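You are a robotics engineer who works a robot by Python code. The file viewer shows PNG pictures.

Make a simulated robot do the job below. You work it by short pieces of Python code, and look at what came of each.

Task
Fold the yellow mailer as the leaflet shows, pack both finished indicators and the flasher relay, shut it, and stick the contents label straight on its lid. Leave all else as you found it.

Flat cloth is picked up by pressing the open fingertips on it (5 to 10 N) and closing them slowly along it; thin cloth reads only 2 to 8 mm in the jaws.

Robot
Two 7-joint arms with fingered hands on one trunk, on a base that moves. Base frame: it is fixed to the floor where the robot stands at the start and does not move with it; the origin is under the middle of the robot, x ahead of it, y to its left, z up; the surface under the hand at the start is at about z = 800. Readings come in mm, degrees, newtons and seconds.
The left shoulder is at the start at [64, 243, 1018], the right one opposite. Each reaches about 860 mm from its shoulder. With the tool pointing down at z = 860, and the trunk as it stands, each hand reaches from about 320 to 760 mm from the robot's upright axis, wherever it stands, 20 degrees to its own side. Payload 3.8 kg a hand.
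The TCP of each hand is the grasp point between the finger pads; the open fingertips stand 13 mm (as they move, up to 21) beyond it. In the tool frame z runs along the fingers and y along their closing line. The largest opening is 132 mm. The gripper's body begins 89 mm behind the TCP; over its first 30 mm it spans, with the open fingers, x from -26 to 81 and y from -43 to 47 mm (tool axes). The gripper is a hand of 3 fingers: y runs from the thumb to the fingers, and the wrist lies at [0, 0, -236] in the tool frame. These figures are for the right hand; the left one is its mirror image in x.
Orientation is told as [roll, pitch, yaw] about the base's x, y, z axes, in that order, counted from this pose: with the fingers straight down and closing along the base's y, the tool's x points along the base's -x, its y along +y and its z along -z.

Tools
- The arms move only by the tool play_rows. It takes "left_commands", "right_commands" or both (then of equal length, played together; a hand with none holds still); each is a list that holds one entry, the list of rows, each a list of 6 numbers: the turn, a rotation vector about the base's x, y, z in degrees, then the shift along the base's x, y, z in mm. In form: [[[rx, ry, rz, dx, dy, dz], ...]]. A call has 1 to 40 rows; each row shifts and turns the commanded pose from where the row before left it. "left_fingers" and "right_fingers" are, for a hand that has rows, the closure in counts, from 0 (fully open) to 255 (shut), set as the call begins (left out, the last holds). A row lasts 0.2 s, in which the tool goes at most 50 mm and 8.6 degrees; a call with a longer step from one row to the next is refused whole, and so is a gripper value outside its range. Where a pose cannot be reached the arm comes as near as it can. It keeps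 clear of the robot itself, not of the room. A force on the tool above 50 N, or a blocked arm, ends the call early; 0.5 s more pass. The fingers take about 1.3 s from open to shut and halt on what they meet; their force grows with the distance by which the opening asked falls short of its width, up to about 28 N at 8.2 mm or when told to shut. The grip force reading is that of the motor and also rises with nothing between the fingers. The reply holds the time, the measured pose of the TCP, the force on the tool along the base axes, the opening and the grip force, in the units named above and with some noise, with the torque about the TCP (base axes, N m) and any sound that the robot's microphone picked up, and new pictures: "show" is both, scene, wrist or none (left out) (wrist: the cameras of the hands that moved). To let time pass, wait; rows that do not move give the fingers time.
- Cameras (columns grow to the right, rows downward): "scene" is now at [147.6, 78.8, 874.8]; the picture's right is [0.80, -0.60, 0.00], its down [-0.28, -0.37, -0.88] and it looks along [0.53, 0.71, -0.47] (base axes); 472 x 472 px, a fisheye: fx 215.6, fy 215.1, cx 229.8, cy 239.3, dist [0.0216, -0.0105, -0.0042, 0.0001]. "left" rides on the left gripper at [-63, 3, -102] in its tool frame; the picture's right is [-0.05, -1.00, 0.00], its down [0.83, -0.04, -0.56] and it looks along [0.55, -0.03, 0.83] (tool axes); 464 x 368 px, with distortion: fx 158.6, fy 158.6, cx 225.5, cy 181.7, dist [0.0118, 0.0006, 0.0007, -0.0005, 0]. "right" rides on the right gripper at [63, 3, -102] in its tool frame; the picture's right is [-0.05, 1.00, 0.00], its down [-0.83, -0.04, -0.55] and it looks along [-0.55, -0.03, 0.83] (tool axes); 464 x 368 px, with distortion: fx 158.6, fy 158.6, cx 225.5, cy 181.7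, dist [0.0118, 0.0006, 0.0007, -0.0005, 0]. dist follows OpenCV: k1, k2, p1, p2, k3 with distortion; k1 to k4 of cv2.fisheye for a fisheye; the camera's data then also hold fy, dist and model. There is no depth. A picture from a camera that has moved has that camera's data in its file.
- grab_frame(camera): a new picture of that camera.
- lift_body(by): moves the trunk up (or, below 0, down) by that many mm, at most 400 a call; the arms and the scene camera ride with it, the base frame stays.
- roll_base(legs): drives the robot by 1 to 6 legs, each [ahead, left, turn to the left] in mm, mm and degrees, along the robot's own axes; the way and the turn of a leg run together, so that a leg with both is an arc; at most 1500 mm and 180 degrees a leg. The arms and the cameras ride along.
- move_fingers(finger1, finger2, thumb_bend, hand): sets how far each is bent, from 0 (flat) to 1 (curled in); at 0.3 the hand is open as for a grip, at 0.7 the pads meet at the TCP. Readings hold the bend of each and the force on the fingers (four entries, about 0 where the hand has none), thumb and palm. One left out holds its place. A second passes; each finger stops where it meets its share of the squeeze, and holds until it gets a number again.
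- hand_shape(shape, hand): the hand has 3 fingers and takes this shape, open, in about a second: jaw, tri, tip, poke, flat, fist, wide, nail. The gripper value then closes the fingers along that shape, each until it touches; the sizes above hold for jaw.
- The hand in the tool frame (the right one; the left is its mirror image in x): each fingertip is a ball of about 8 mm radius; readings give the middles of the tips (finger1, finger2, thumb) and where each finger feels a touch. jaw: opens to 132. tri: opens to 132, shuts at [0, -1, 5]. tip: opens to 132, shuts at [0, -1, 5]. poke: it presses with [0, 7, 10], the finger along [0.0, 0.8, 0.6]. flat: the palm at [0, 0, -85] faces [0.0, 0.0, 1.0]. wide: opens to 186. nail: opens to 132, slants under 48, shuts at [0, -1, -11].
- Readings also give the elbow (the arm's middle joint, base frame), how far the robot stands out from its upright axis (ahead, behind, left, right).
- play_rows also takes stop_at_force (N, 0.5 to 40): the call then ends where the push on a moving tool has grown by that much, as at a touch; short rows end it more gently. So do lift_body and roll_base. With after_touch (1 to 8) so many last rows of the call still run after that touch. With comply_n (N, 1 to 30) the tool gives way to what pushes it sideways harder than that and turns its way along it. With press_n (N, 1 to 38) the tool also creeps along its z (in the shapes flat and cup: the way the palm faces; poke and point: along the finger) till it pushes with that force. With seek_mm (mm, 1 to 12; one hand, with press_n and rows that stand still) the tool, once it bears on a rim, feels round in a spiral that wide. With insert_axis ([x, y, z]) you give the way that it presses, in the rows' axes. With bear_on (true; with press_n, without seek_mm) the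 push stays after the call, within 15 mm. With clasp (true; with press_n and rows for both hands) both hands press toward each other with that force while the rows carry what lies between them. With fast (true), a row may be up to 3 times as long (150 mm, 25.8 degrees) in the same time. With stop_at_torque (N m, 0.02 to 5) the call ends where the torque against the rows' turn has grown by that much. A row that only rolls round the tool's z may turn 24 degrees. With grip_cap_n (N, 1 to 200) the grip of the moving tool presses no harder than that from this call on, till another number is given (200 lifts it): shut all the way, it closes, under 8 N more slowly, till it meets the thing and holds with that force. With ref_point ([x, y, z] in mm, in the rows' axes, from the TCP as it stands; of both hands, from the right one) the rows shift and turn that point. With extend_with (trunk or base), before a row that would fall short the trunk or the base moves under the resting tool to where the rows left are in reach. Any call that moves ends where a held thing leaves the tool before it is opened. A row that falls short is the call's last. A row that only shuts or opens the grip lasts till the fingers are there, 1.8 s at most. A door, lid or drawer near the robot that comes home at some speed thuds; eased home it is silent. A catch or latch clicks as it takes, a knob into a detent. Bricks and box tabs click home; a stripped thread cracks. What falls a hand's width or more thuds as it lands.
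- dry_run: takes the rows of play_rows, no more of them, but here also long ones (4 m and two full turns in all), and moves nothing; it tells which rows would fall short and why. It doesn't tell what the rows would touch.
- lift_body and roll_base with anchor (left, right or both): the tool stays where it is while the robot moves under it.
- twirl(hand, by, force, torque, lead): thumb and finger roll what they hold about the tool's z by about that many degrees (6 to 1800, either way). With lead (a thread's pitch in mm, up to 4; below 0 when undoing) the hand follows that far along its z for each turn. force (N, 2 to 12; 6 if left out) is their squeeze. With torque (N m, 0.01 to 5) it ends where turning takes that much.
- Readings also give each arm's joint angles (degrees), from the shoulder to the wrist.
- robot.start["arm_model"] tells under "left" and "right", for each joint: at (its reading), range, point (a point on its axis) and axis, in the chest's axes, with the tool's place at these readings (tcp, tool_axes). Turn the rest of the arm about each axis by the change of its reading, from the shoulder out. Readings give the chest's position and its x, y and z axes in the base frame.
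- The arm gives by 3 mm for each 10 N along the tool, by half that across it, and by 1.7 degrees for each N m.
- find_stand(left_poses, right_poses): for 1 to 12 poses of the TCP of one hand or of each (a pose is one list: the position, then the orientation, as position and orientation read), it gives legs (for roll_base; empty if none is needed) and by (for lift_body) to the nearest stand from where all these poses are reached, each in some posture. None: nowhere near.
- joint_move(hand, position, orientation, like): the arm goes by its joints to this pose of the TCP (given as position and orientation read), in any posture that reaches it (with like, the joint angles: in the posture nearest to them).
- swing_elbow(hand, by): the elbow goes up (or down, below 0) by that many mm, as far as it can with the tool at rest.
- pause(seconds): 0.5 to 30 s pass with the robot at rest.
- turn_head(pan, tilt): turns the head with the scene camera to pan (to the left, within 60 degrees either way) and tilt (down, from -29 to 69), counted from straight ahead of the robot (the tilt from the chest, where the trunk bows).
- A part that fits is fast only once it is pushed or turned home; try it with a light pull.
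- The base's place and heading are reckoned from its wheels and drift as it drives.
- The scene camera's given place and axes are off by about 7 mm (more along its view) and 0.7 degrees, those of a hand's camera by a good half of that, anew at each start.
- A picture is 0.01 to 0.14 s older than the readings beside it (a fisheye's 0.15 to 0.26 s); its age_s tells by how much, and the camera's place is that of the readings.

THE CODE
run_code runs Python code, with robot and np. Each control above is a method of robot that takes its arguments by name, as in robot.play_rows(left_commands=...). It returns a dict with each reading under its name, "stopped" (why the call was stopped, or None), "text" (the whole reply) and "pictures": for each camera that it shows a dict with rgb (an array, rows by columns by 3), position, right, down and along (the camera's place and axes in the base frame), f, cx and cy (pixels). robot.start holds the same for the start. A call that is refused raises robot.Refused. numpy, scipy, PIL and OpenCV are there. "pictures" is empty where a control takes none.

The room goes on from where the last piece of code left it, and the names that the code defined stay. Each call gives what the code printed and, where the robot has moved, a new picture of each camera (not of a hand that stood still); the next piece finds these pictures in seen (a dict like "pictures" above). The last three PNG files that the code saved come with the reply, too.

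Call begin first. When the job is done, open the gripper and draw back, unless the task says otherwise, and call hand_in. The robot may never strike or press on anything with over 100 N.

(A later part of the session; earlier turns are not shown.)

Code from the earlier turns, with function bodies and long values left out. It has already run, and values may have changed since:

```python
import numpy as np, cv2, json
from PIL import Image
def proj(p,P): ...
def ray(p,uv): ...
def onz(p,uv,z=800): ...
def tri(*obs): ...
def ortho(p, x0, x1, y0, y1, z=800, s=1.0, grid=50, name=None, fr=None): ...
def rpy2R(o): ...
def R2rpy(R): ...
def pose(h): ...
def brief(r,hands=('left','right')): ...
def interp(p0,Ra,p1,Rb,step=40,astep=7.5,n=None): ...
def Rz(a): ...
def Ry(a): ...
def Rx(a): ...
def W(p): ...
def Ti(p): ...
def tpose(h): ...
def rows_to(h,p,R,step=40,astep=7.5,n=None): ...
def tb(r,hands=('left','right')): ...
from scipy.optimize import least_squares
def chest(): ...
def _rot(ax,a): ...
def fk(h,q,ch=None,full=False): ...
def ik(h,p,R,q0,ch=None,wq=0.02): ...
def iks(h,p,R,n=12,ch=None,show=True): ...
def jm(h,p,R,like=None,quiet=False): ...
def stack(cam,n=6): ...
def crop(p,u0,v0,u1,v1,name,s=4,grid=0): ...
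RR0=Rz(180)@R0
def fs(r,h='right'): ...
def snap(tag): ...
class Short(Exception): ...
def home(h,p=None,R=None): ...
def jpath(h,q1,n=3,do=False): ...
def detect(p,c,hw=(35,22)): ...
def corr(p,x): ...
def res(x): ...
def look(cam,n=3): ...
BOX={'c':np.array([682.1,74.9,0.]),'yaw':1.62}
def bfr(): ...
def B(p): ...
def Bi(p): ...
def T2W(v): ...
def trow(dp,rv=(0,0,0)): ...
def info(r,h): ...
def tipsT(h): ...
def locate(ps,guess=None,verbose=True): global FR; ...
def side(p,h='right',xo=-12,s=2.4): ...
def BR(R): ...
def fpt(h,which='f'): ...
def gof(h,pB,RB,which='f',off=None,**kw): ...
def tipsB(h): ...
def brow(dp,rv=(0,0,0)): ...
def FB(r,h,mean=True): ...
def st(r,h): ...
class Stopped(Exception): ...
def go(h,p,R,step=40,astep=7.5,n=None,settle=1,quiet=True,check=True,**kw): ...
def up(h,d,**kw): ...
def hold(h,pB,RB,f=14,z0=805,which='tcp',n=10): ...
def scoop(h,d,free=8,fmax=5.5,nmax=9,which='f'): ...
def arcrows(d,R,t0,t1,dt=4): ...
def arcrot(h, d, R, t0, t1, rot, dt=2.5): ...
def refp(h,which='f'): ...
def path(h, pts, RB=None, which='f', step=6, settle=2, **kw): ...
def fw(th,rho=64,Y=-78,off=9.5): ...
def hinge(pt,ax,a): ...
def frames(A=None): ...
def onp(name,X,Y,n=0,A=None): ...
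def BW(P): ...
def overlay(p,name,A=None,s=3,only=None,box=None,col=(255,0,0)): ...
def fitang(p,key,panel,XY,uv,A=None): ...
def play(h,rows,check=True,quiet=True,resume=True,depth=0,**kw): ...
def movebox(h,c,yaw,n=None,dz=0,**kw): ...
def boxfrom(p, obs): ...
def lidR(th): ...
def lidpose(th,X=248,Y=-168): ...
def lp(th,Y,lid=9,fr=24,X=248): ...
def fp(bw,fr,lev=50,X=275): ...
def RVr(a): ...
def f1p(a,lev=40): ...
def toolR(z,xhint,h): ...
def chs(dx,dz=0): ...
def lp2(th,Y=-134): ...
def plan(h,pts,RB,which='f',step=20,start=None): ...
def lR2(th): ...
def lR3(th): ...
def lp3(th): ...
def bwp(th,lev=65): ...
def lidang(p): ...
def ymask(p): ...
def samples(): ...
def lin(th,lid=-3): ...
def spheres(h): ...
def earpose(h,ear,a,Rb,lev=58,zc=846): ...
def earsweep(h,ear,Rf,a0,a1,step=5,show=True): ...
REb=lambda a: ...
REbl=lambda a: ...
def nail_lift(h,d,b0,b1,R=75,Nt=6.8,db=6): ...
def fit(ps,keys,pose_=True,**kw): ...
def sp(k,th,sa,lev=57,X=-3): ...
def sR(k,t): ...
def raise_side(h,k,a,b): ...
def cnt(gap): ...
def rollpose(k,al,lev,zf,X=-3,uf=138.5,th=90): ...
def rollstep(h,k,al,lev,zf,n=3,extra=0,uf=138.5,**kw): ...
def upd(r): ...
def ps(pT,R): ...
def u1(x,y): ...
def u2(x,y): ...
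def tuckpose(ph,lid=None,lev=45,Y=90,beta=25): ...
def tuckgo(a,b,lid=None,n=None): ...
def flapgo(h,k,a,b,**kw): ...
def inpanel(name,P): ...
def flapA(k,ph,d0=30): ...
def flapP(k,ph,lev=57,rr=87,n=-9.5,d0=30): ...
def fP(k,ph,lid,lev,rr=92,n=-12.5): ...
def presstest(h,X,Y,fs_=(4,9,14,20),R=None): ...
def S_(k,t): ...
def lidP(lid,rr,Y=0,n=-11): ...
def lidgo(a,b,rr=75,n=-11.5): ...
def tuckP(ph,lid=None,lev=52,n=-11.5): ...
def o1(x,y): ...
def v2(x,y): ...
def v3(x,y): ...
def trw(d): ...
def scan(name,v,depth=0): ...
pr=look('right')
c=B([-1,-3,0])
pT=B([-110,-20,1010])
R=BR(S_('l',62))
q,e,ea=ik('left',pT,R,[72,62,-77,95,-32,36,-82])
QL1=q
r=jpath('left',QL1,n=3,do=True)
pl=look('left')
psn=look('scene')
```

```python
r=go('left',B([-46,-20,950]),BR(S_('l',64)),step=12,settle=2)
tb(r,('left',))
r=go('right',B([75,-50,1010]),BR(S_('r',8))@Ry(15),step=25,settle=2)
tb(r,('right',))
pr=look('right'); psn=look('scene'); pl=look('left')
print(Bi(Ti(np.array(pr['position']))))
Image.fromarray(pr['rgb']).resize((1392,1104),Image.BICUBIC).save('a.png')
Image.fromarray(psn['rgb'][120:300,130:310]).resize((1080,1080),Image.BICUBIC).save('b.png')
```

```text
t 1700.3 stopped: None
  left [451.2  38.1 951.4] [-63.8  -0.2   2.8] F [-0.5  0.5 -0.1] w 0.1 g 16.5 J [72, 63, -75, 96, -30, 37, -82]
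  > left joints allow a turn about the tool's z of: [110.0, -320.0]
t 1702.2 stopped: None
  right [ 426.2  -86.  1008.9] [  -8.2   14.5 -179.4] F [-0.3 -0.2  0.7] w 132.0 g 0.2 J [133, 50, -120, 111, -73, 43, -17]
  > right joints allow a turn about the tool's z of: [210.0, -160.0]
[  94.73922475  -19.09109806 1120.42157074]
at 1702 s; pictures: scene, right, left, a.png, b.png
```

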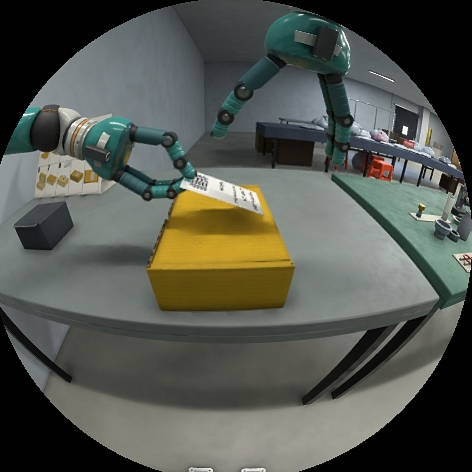

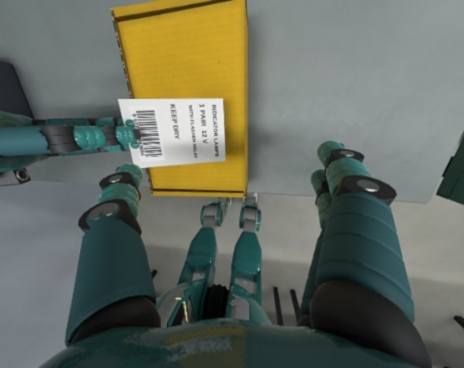

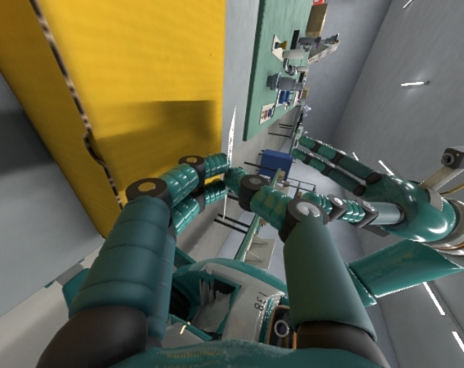

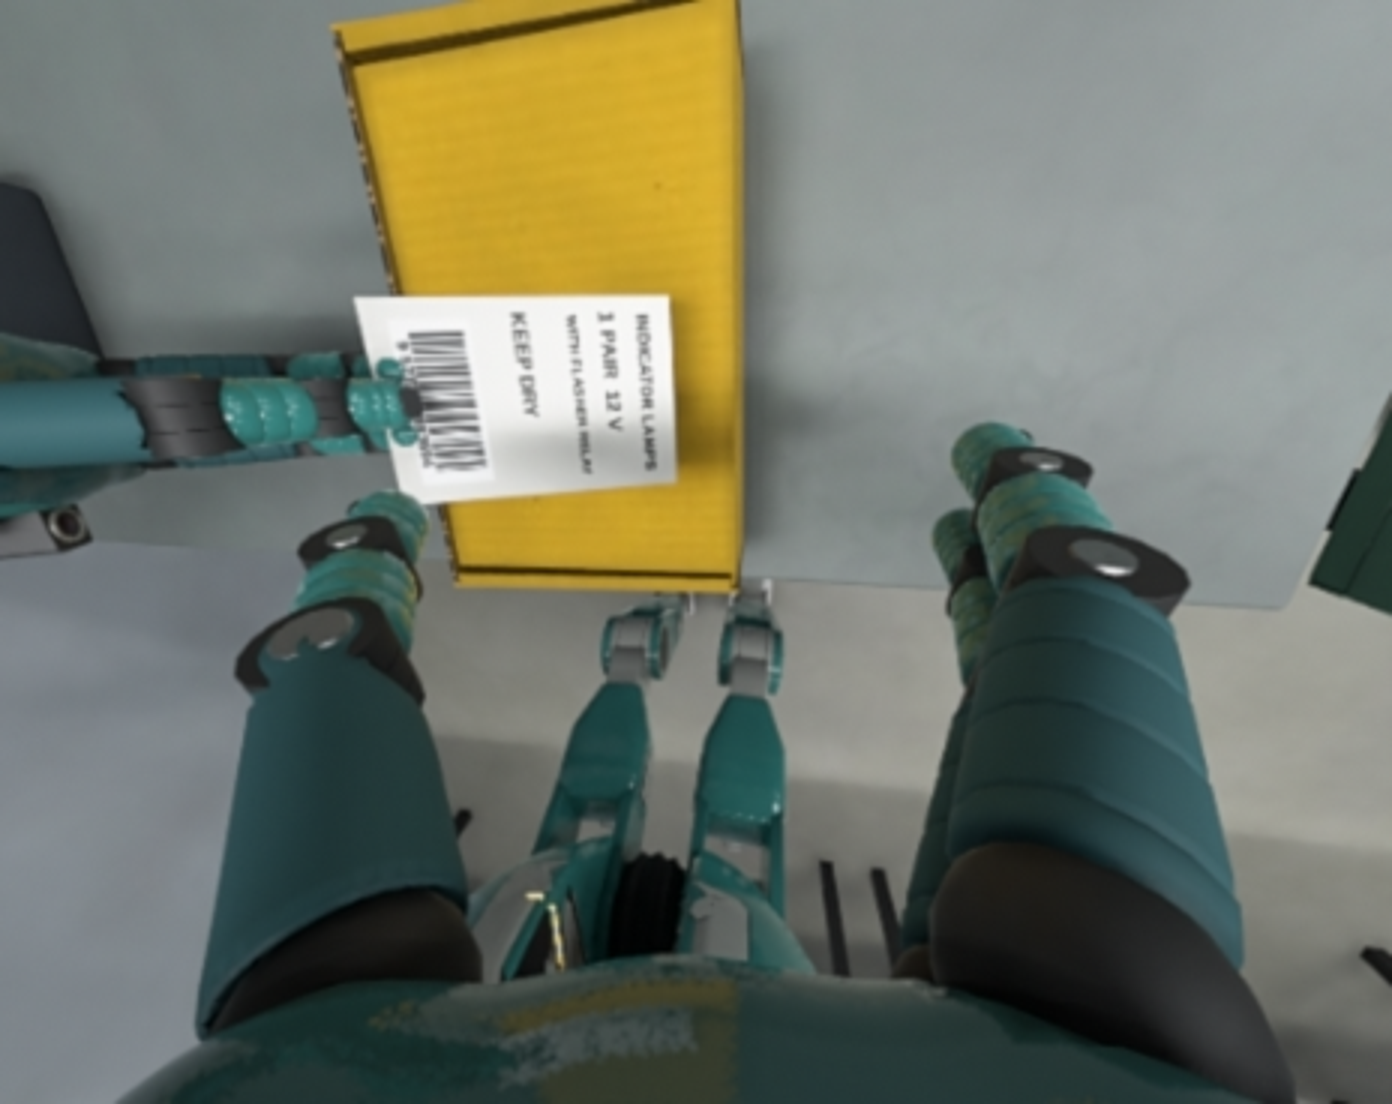

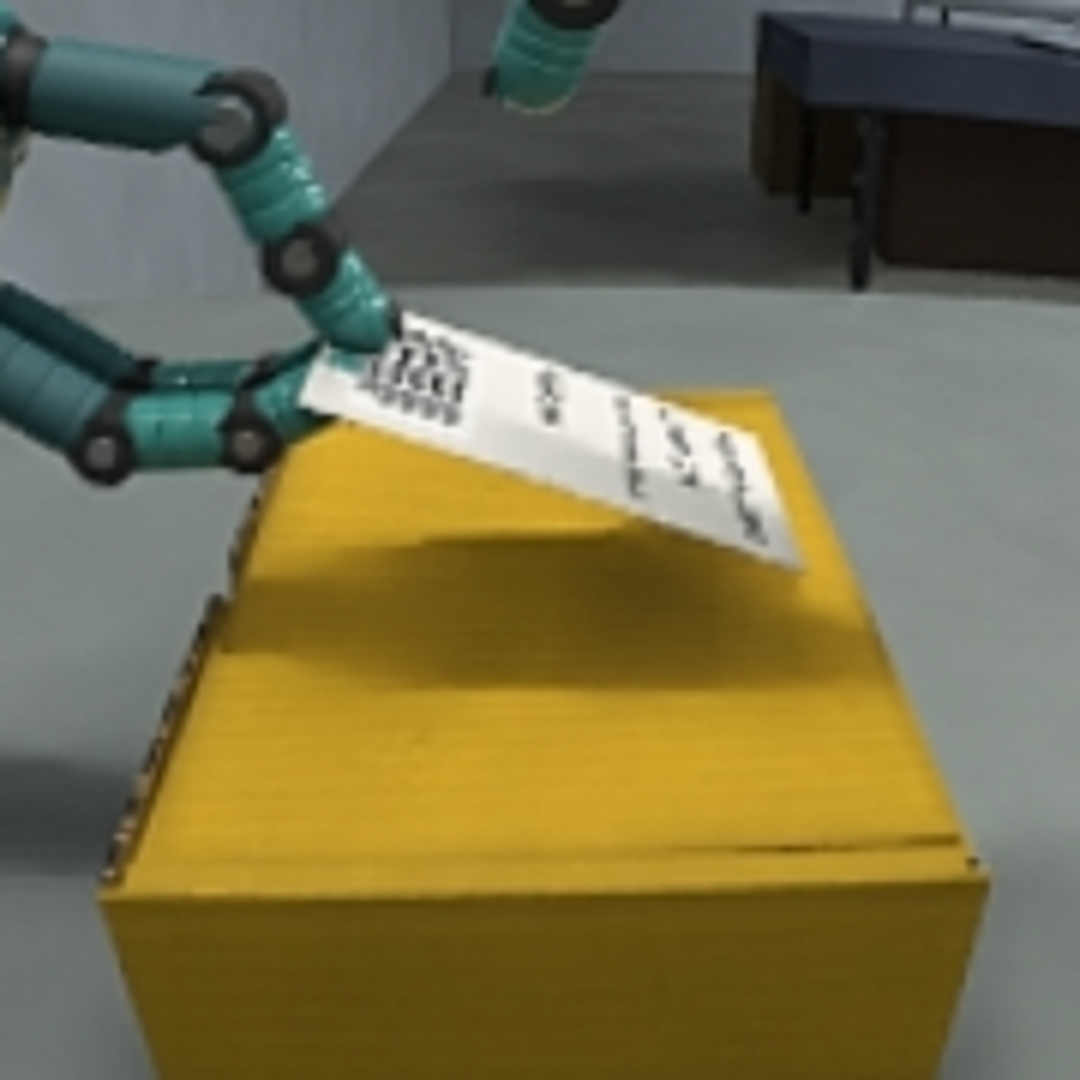

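```python
from scipy.ndimage import map_coordinates
def labcorn(x):
    Rl=Rz(x[3])@Ry(x[4])@Rx(x[5]); L,Wd=x[6],x[7]
    loc=np.array([[-L/2,Wd/2,0],[L/2,Wd/2,0],[L/2,-Wd/2,0],[-L/2,-Wd/2,0]])
    return loc@Rl.T+x[:3]
def BWp(P): 
    o,Rb=bfr(); return np.asarray(P)@Rb.T+o
obs=[(pr,0,(np.array([354,297])+.5)/3-.5),(pr,1,(np.array([669,295])+.5)/3-.5),(pr,2,(np.array([677,482])+.5)/3-.5),(pr,3,(np.array([407,505])+.5)/3-.5),
     (psn,3,(np.array([298,405])+.5)/6-.5+[130,120]),(psn,2,(np.array([805,571])+.5)/6-.5+[130,120]),(psn,1,(np.array([757,435])+.5)/6-.5+[130,120])]
def res(x):
    C=BWp(labcorn(x)); return np.concatenate([proj(p,C[i])-uv for p,i,uv in obs]+[[0.1*(x[6]-114),0.1*(x[7]-76)]])
s=least_squares(res,[0,-20,930,0,22,0,114,76]); print(np.round(s.x,1)); print(np.round(s.fun,1)); print(np.round(labcorn(s.x),1))
LX=s.x.copy()
print('tips',tipsB('left'))
C=BWp(labcorn(s.x)); print(np.round(proj(pl,C),1))
ortho(pr,-120,120,-160,160,z=881,s=3,grid=20,name='b.png',fr=bfr())
im=cv2.resize(pl['rgb'][80:260,150:310],None,fx=6,fy=6,interpolation=cv2.INTER_CUBIC)
for u in proj(pl,C): cv2.drawMarker(im,tuple(np.round((u-[150,80]+.5)*6-.5).astype(int).tolist()),(255,0,0),cv2.MARKER_CROSS,9,1)
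Image.fromarray(im).save('a.png')
```

```text
[ 6.200e+00 -2.380e+01  9.304e+02  1.000e-01  2.110e+01  1.300e+00
  1.134e+02  7.580e+01]
[ 0.2  0.1  0.1 -0.1  0.  -0.  -0.2 -0.  -0.1 -0.1  0.1  0.2 -0.3 -0.3
 -0.1 -0. ]
[[-46.4  14.1 951.7]
 [ 59.4  14.2 910.8]
 [ 58.8 -61.6 909.2]
 [-46.9 -61.7 950.1]]
tips [[-44.3  -7.4 943.9]
 [-44.2 -31.1 944.3]
 [-40.3 -19.3 955. ]]
[[226.6 133.1]
 [234.5 105.8]
 [229.2 161.9]
 [220.  218.4]]
at 1702 s; pictures: b.png, a.png
```

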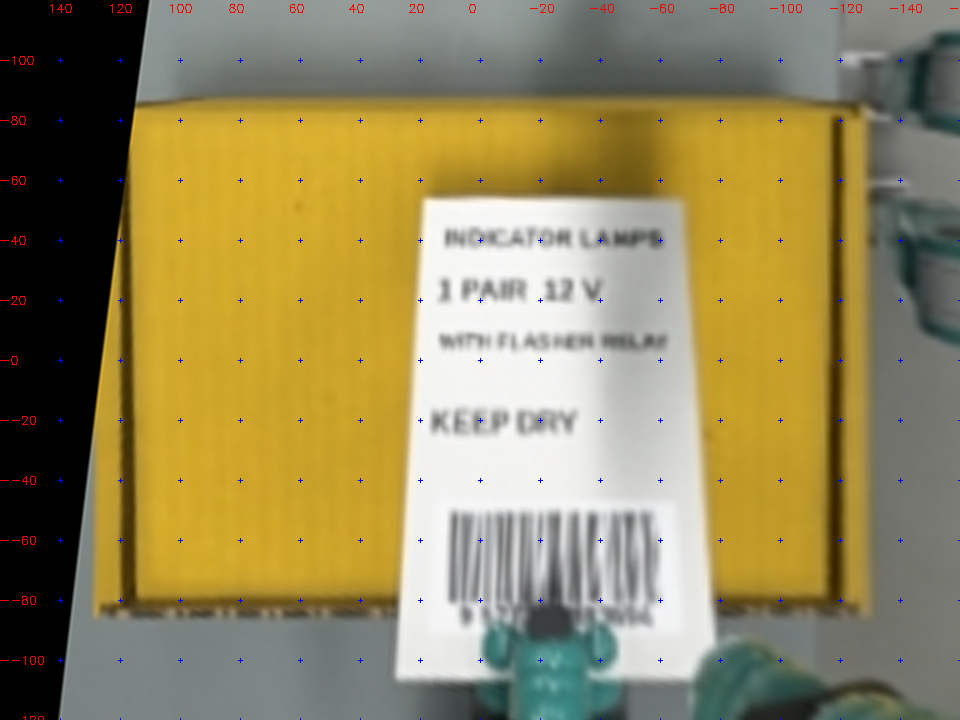

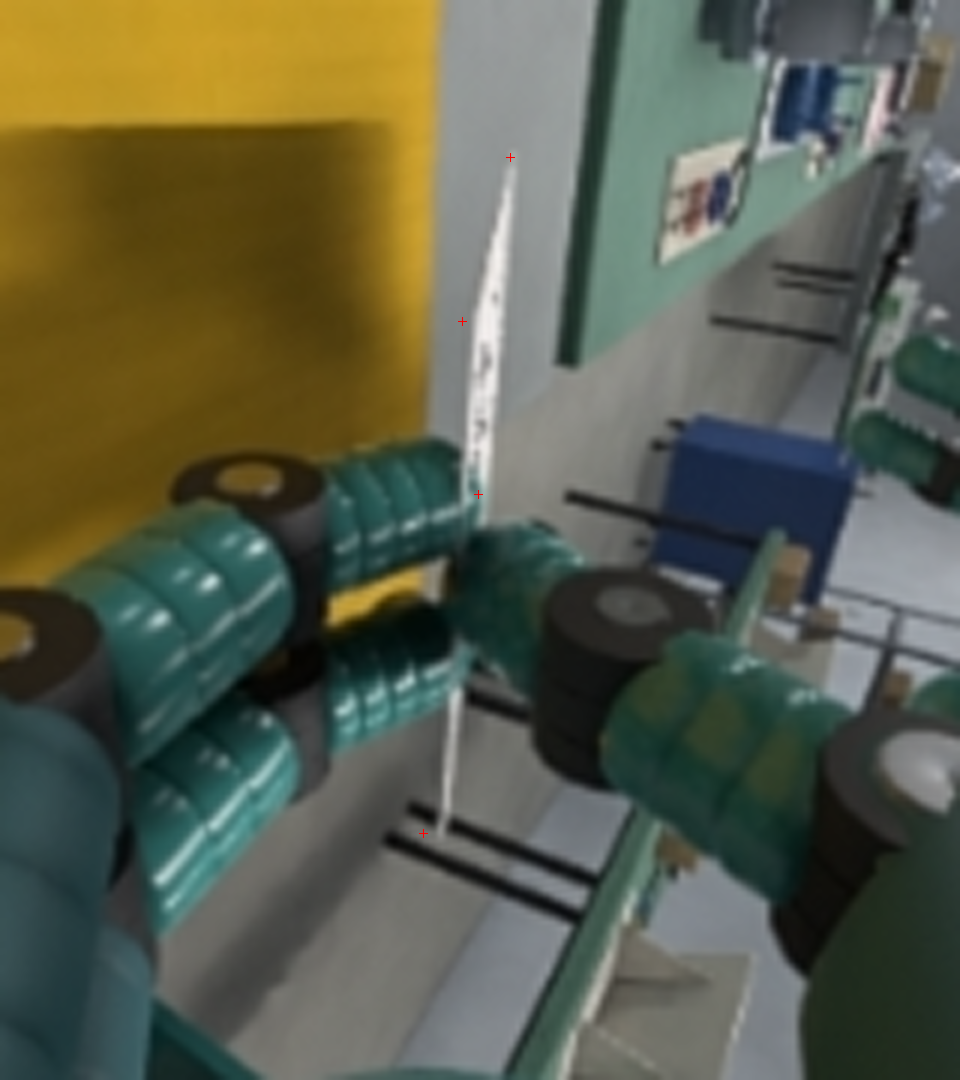

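```python
def brw(d,rv=(0,0,0)):
    Rb=bfr()[1]; return list(np.r_[Rb@np.array(rv,float),Rb@np.array(d,float)])
r=play('left',[brw([-2.4/6,3.7/6,-24/6],[-0.9/6,0,-0.3/6])]*6+[[0]*6]*3,stop_at_force=2.5)
tb(r,('left',)); print(tipsB('left'))
pr=look('right'); psn=look('scene'); pl=look('left')
def subpix_edges(p,C,idx=range(4),rng=(0.12,0.88),w=3.0,n=14):
    # returns observed edge points (pixels) for label edges, using blue channel step
    g=p['rgb'][...,2].astype(float); out=[]
    cen=proj(p,C.mean(0))
    for i in idx:
        a,b=C[i],C[(i+1)%4]
        for t in np.linspace(*rng,n):
            u=proj(p,a+(b-a)*t); d=proj(p,a+(b-a)*(t+.01))-u; d/=np.linalg.norm(d); nn=np.array([-d[1],d[0]])
            if nn@(u-cen)<0: nn=-nn
            ss=np.linspace(-w,w,41); pts=u+ss[:,None]*nn
            v=map_coordinates(g,[pts[:,1],pts[:,0]],order=1); gr=-np.gradient(v)
            k=np.argmax(gr)
            if v[:6].mean()-v[-6:].mean()>45 and 4<k<36:
                wt=np.maximum(gr-0.4*gr[k],0); out.append((i,u+nn*(wt@ss/wt.sum())))
    return out
def labfit(pics,x0,flat=False,iters=3):
    x=np.array(x0,float)
    for it in range(iters):
        C=BWp(labcorn(x)); O=[(p,i,u) for p,idx in pics for i,u in subpix_edges(p,C,idx,w=4 if it==0 else 2.5)]
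        def res(y):
            C=BWp(labcorn(y)); out=[]
            for p,i,u in O:
                a,b=C[i],C[(i+1)%4]; P=proj(p,a+(b-a)*np.linspace(0,1,21)[:,None]); k=min(19,np.argmin(np.linalg.norm((P[1:]+P[:-1])/2-u,axis=1)))
                d=P[k+1]-P[k]; d/=np.linalg.norm(d); out.append(d[0]*(u-P[k])[1]-d[1]*(u-P[k])[0])
            pri=[0.5*(y[6]-113.6),0.5*(y[7]-76),0.2*(y[4]-x0[4]),0.2*(y[5]-x0[5]),0.02*(y[2]-x0[2])]
            if flat: pri+=[5*(y[2]-x0[2]),5*(y[4]-x0[4]),5*(y[5]-x0[5])]
            return np.r_[out,pri]
        s=least_squares(res,x,loss='soft_l1',f_scale=0.4); x=s.x
    print('n',len(O),'rms',round(float(np.sqrt(np.mean(s.fun[:len(O)]**2))),2),'pose',np.round(x,1).tolist()); print(np.round(labcorn(x),1))
    return x
x0=LX+[-2.4,3.7,-24,-0.3,0,-0.9,0,0]
LX=labfit([(pr,range(4)),(psn,[1,2])],x0)
ortho(pr,-120,120,-160,160,z=881,s=3,grid=20,name='a.png',fr=bfr())
Image.fromarray(psn['rgb'][120:300,130:310]).resize((1080,1080),Image.BICUBIC).save('b.png')
```

```text
t 1704.1 stopped: None
  left [452.4  40.7 927.5] [-63.7   0.8   2.4] F [-0.4  0.4  0.7] w 0.1 g 15.9 J [69, 60, -74, 91, -30, 39, -85]
  > left joints allow a turn about the tool's z of: [110.0, -320.0]
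[[-47.2  -6.2 919.8]
 [-47.2 -29.9 920.6]
 [-43.2 -18.  931.1]]
n 78 rms 0.13 pose [3.7, -21.3, 907.5, -0.9, 21.2, 0.3, 113.8, 76.0]
[[-48.7  17.6 928.3]
 [ 57.4  15.9 887.1]
 [ 56.1 -60.1 886.6]
 [-50.  -58.5 927.8]]
at 1704 s; pictures: scene, left, a.png, b.png
```

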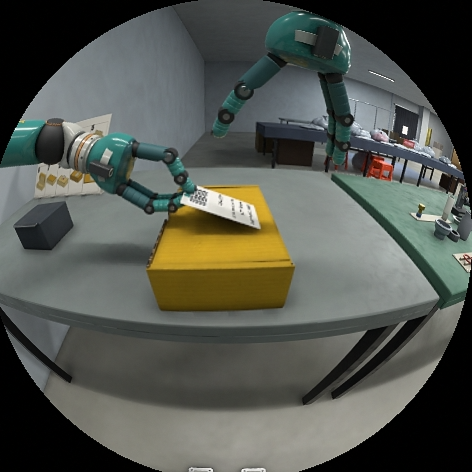

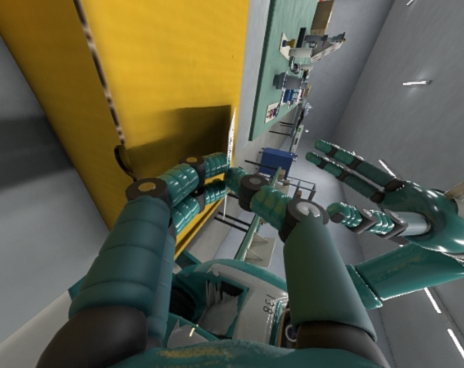

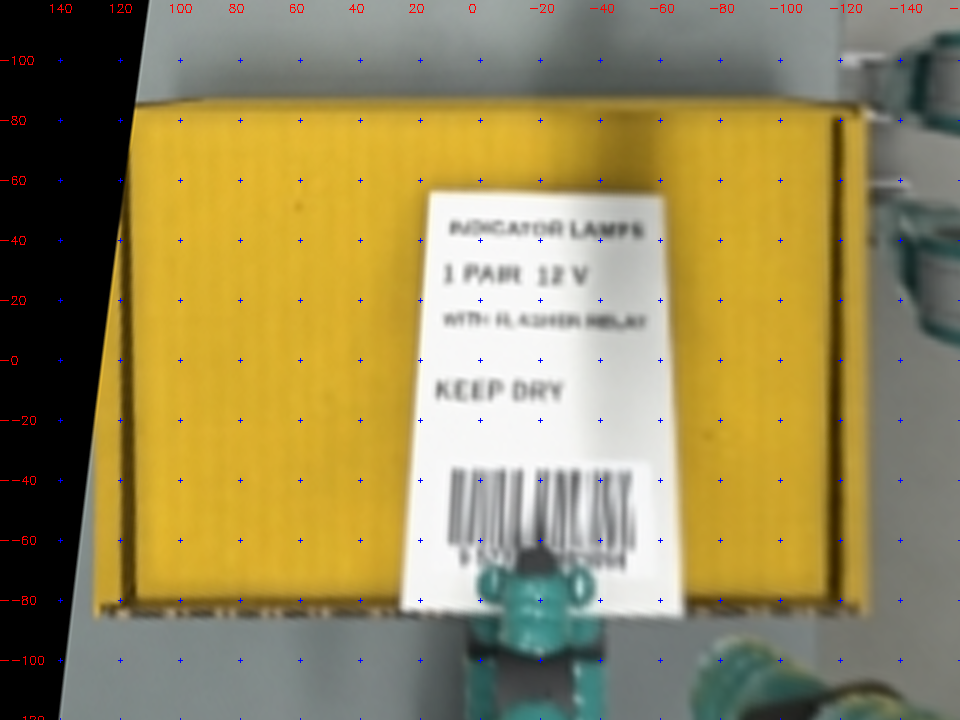

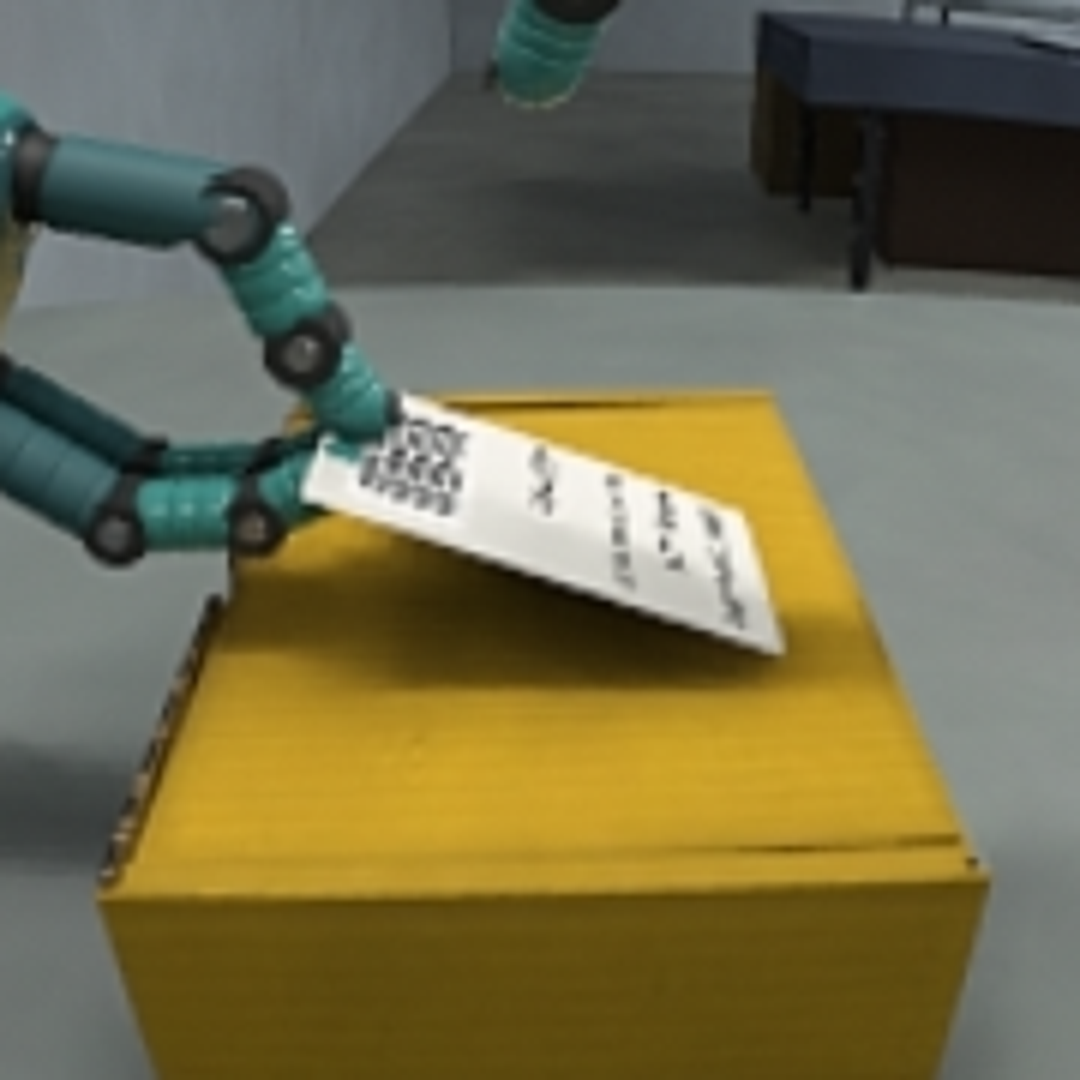

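```python
r=play('left',[brw([0.2/4,0.6/4,-5/4],[0,0,0.85/4])]*4+[[0]*6]*3,stop_at_force=2)
tb(r,('left',)); print(tipsB('left'))
pr=look('right'); psn=look('scene'); pl=look('left')
LX=labfit([(pr,range(4)),(psn,[1,2])],LX+[0.2,1.3,-5,0.85,0,0,0,0])
ortho(pr,-120,120,-160,160,z=881,s=3,grid=20,name='a.png',fr=bfr())
Image.fromarray(psn['rgb'][160:260,160:290]).resize((1040,800),Image.BICUBIC).save('b.png')
Image.fromarray(pl['rgb'][80:240,150:310]).resize((960,960),Image.BICUBIC).save('c.png')
```

```text
t 1705.7 stopped: None
  left [455.6  40.1 921.9] [-63.8   0.7   3.3] F [-0.3  0.4  0.1] w 0.1 g 16.3 J [68, 60, -74, 91, -30, 38, -85]
  > left joints allow a turn about the tool's z of: [110.0, -320.0]
[[-46.6  -3.1 914.3]
 [-46.2 -26.8 914.9]
 [-42.4 -14.8 925.5]]
n 78 rms 0.12 pose [3.7, -18.3, 902.2, 0.0, 20.9, 0.3, 113.9, 76.2]
[[-49.4  19.7 922.7]
 [ 57.   19.8 882.1]
 [ 56.9 -56.4 881.7]
 [-49.5 -56.5 922.3]]
at 1706 s; pictures: scene, left, a.png, b.png, c.png
```

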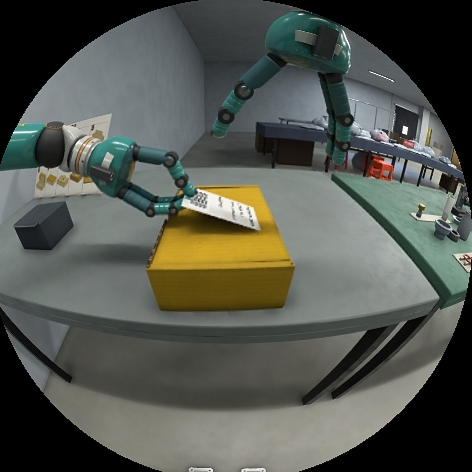

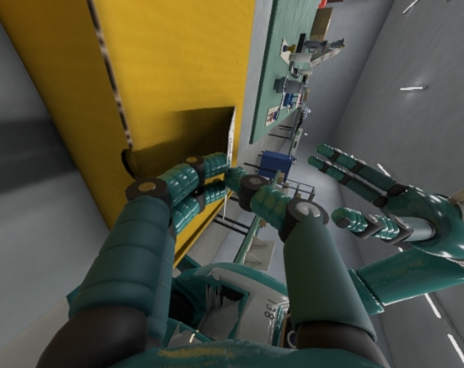

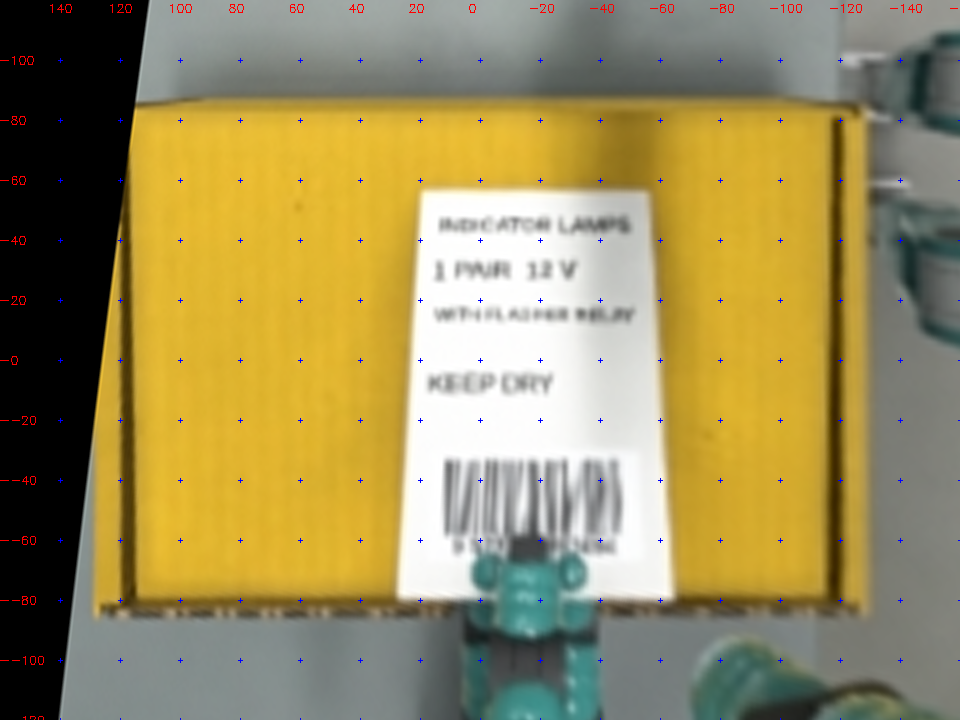

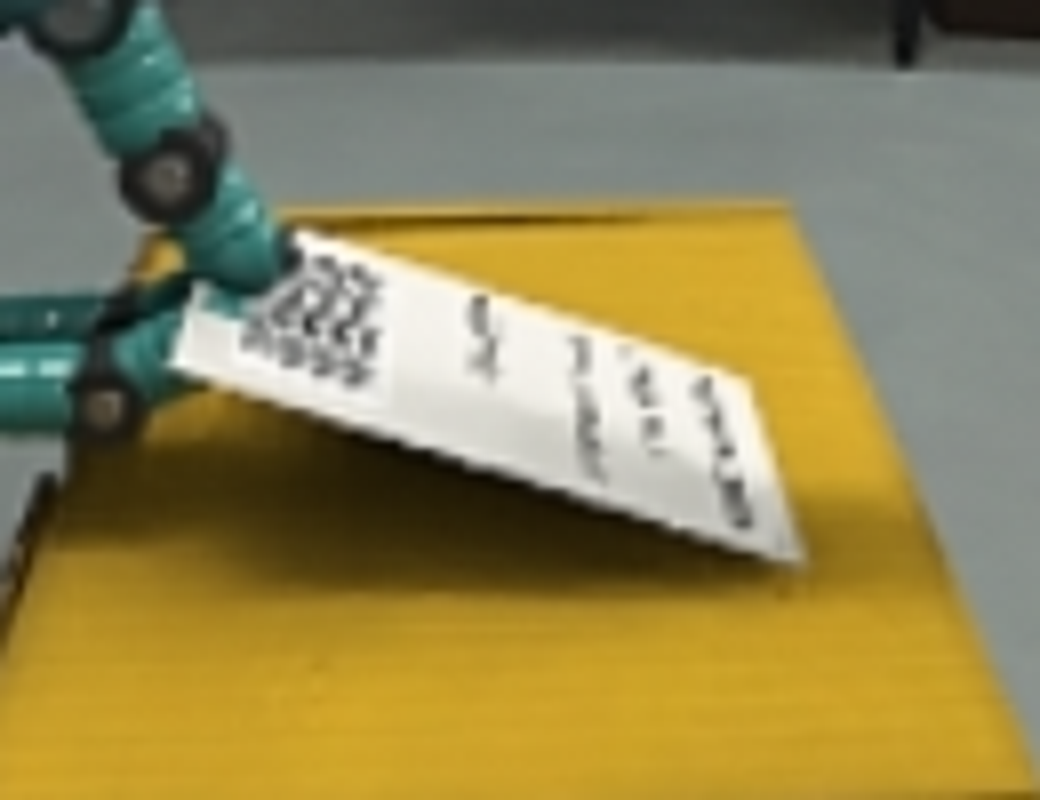

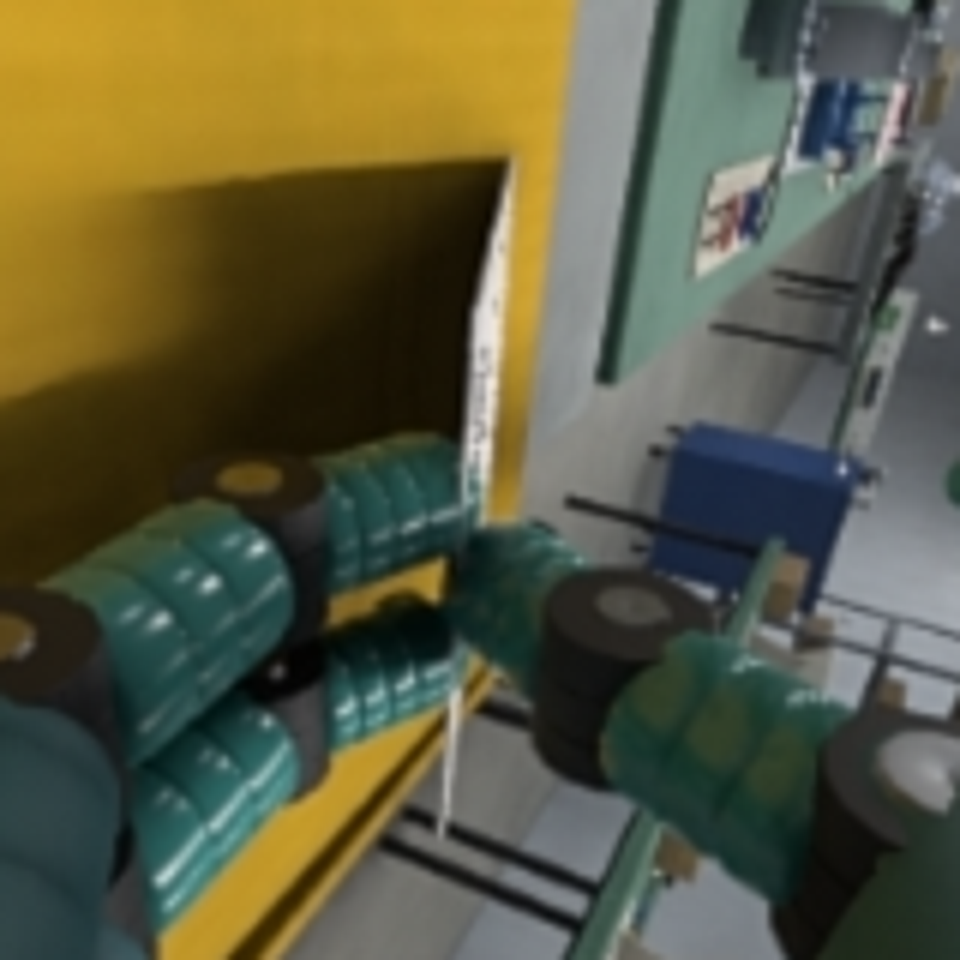

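```python
r=play('left',[brw([0,-1.2/2,-1/2])]*2+[[0]*6]*2,stop_at_force=2)
print(tipsB('left'))
r=play('right',[[0]*6]*2,right_fingers=210)
r=gof('right',[60,-19,960],S_('r',32),step=20,settle=1)
r=gof('right',[47,-19,910],S_('r',32),step=8,settle=2,stop_at_force=2.5)
st(r,'right'); tb(r,('right',))
pr=look('right'); psn=look('scene'); pl=look('left')
Image.fromarray(pr['rgb']).resize((928,736),Image.BICUBIC).save('a.png')
Image.fromarray(psn['rgb'][130:270,160:320]).resize((1120,980),Image.BICUBIC).save('b.png')
Image.fromarray(pl['rgb'][60:240,150:330]).resize((900,900),Image.BICUBIC).save('c.png')
```

```text
[[-47.1  -5.  913.7]
 [-46.8 -28.7 914.3]
 [-43.  -16.7 924.9]]
R tips [[45.3, -7.1, 908.8], [45.9, -31.1, 910.4], [12.7, -19.4, 933.5]] F [ 0.3 -0.1  0.3] ff [0.0, 0.1, 0.1, 0.0, 0.1, 0.0] touch None |  []
t 1713.7 stopped: None
  right [454.9 -40.6 924.9] [-3.200e+01 -1.000e-01 -1.775e+02] F [-0.2  0.3 -0.4] w 22.9 g 0.0 J [102, 49, -102, 90, -50, 42, -53]
  > right joints allow a turn about the tool's z of: [280.0, -130.0]
at 1714 s; pictures: scene, right, a.png, b.png, c.png
```

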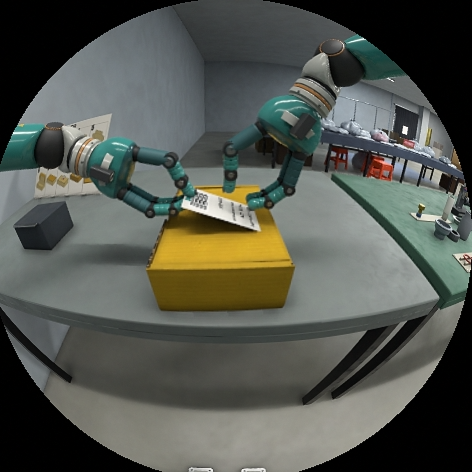

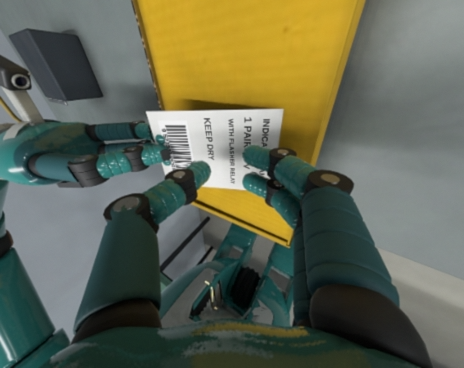

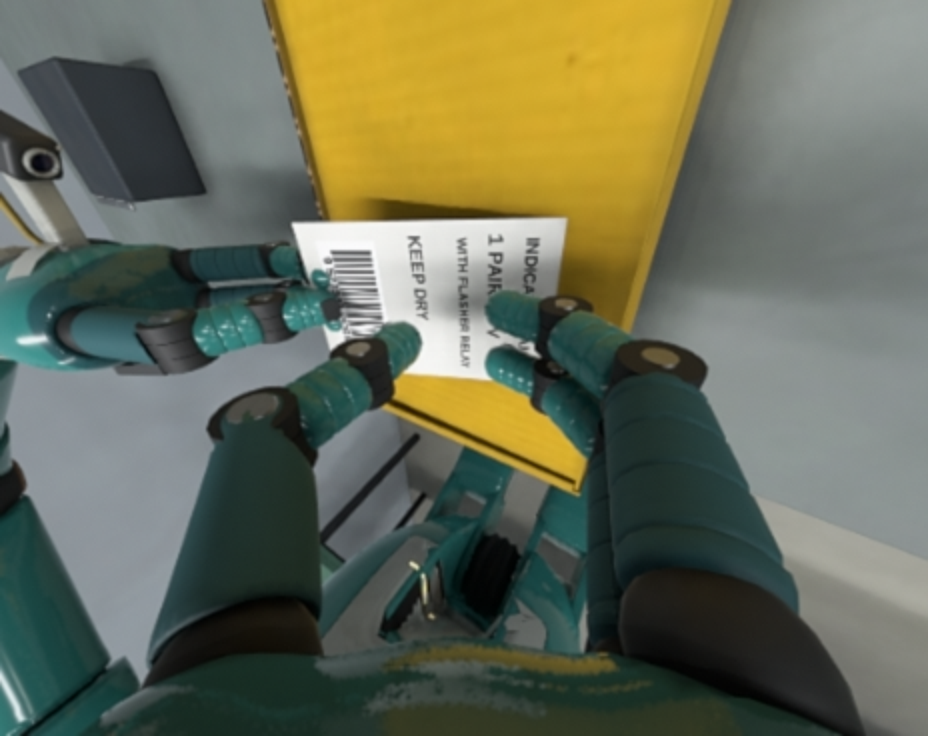

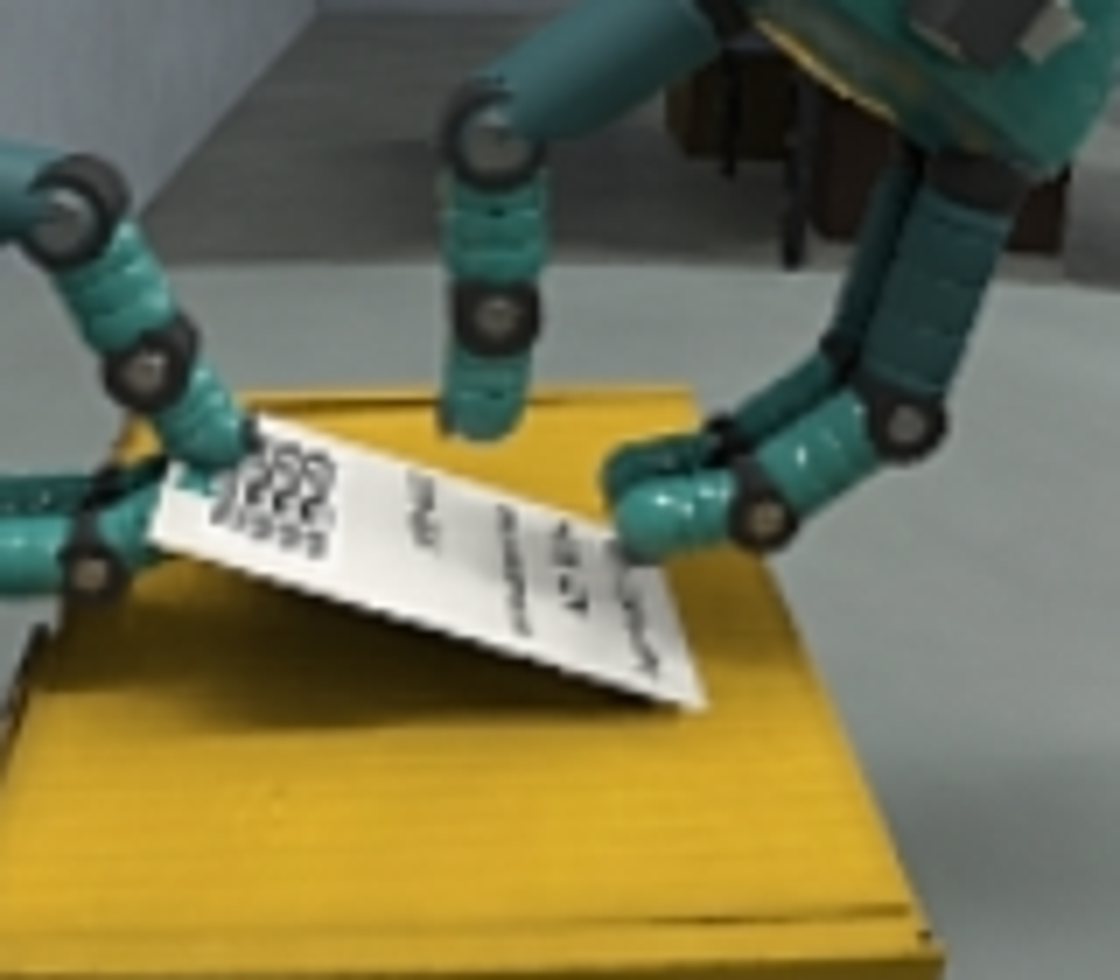

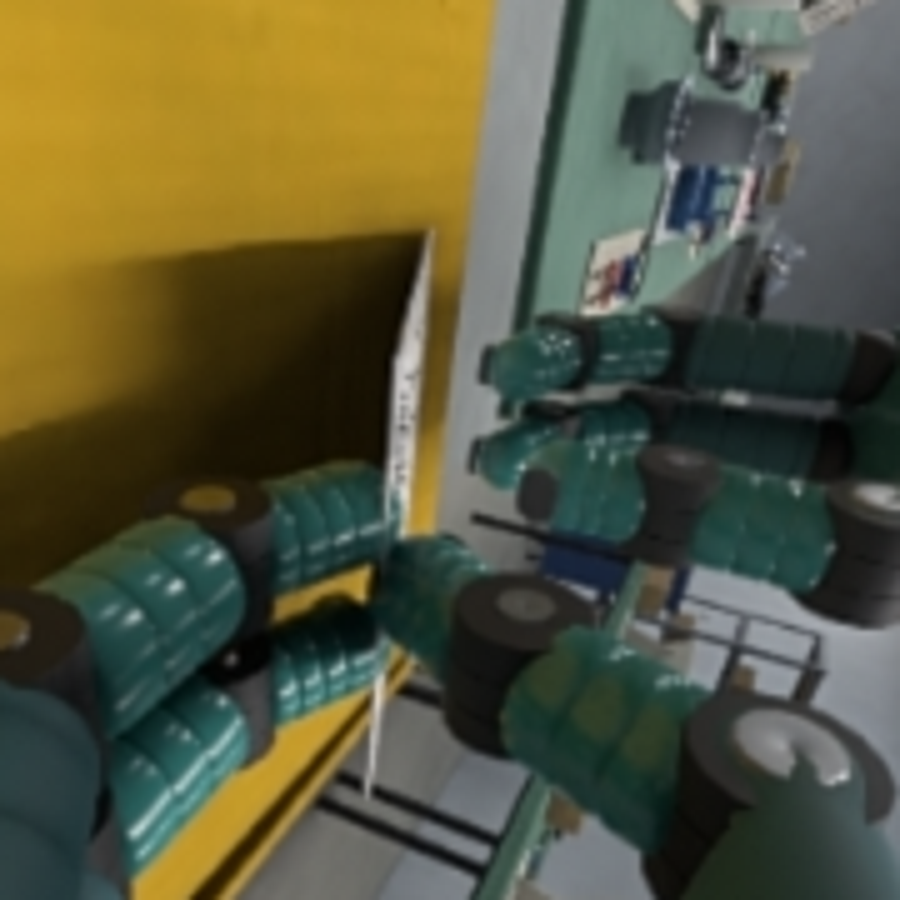

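```python
r=gof('right',[52,-19,903],S_('r',28),step=4,settle=2,stop_at_force=1.5)
st(r,'right')
r=play('right',[brw([0,0,-1])]*14,stop_at_force=1.2)
st(r,'right'); st(r,'left')
pr=look('right'); psn=look('scene'); pl=look('left')
Image.fromarray(pr['rgb']).resize((928,736),Image.BICUBIC).save('a.png')
Image.fromarray(psn['rgb'][130:270,160:320]).resize((1120,980),Image.BICUBIC).save('b.png')
Image.fromarray(pl['rgb'][60:240,150:330]).resize((900,900),Image.BICUBIC).save('c.png')
```

```text
R tips [[52.2, -7.0, 901.0], [52.9, -31.0, 902.7], [18.1, -19.3, 923.6]] F [ 0.4 -0.2 -0.1] ff [0.0, 0.0, 0.0, 0.0, 0.0, 0.0] touch None |  []
R tips [[53.2, -6.1, 891.0], [53.1, -30.0, 891.4], [18.3, -18.3, 912.1]] F [-0.4 -0.   0.5] ff [0.1, 0.0, 0.1, 0.0, 0.1, 0.0] touch None | stopped in row 14 (right hand): the forc []
L tips [[-47.1, -4.8, 914.3], [-46.0, -28.9, 914.0], [-42.9, -16.5, 925.6]] F [-0.4  0.6 -0.9] ff [7.3, 5.7, 0.1, 0.0, 13.1, 0.1] touch [[-10.7, 1.7, 4.1], [12.6, 1.2, 4.7], [0.6, 0.6, 3.5]] | stopped in row 14 (right hand): the forc []
at 1718 s; pictures: scene, right, a.png, b.png, c.png
```

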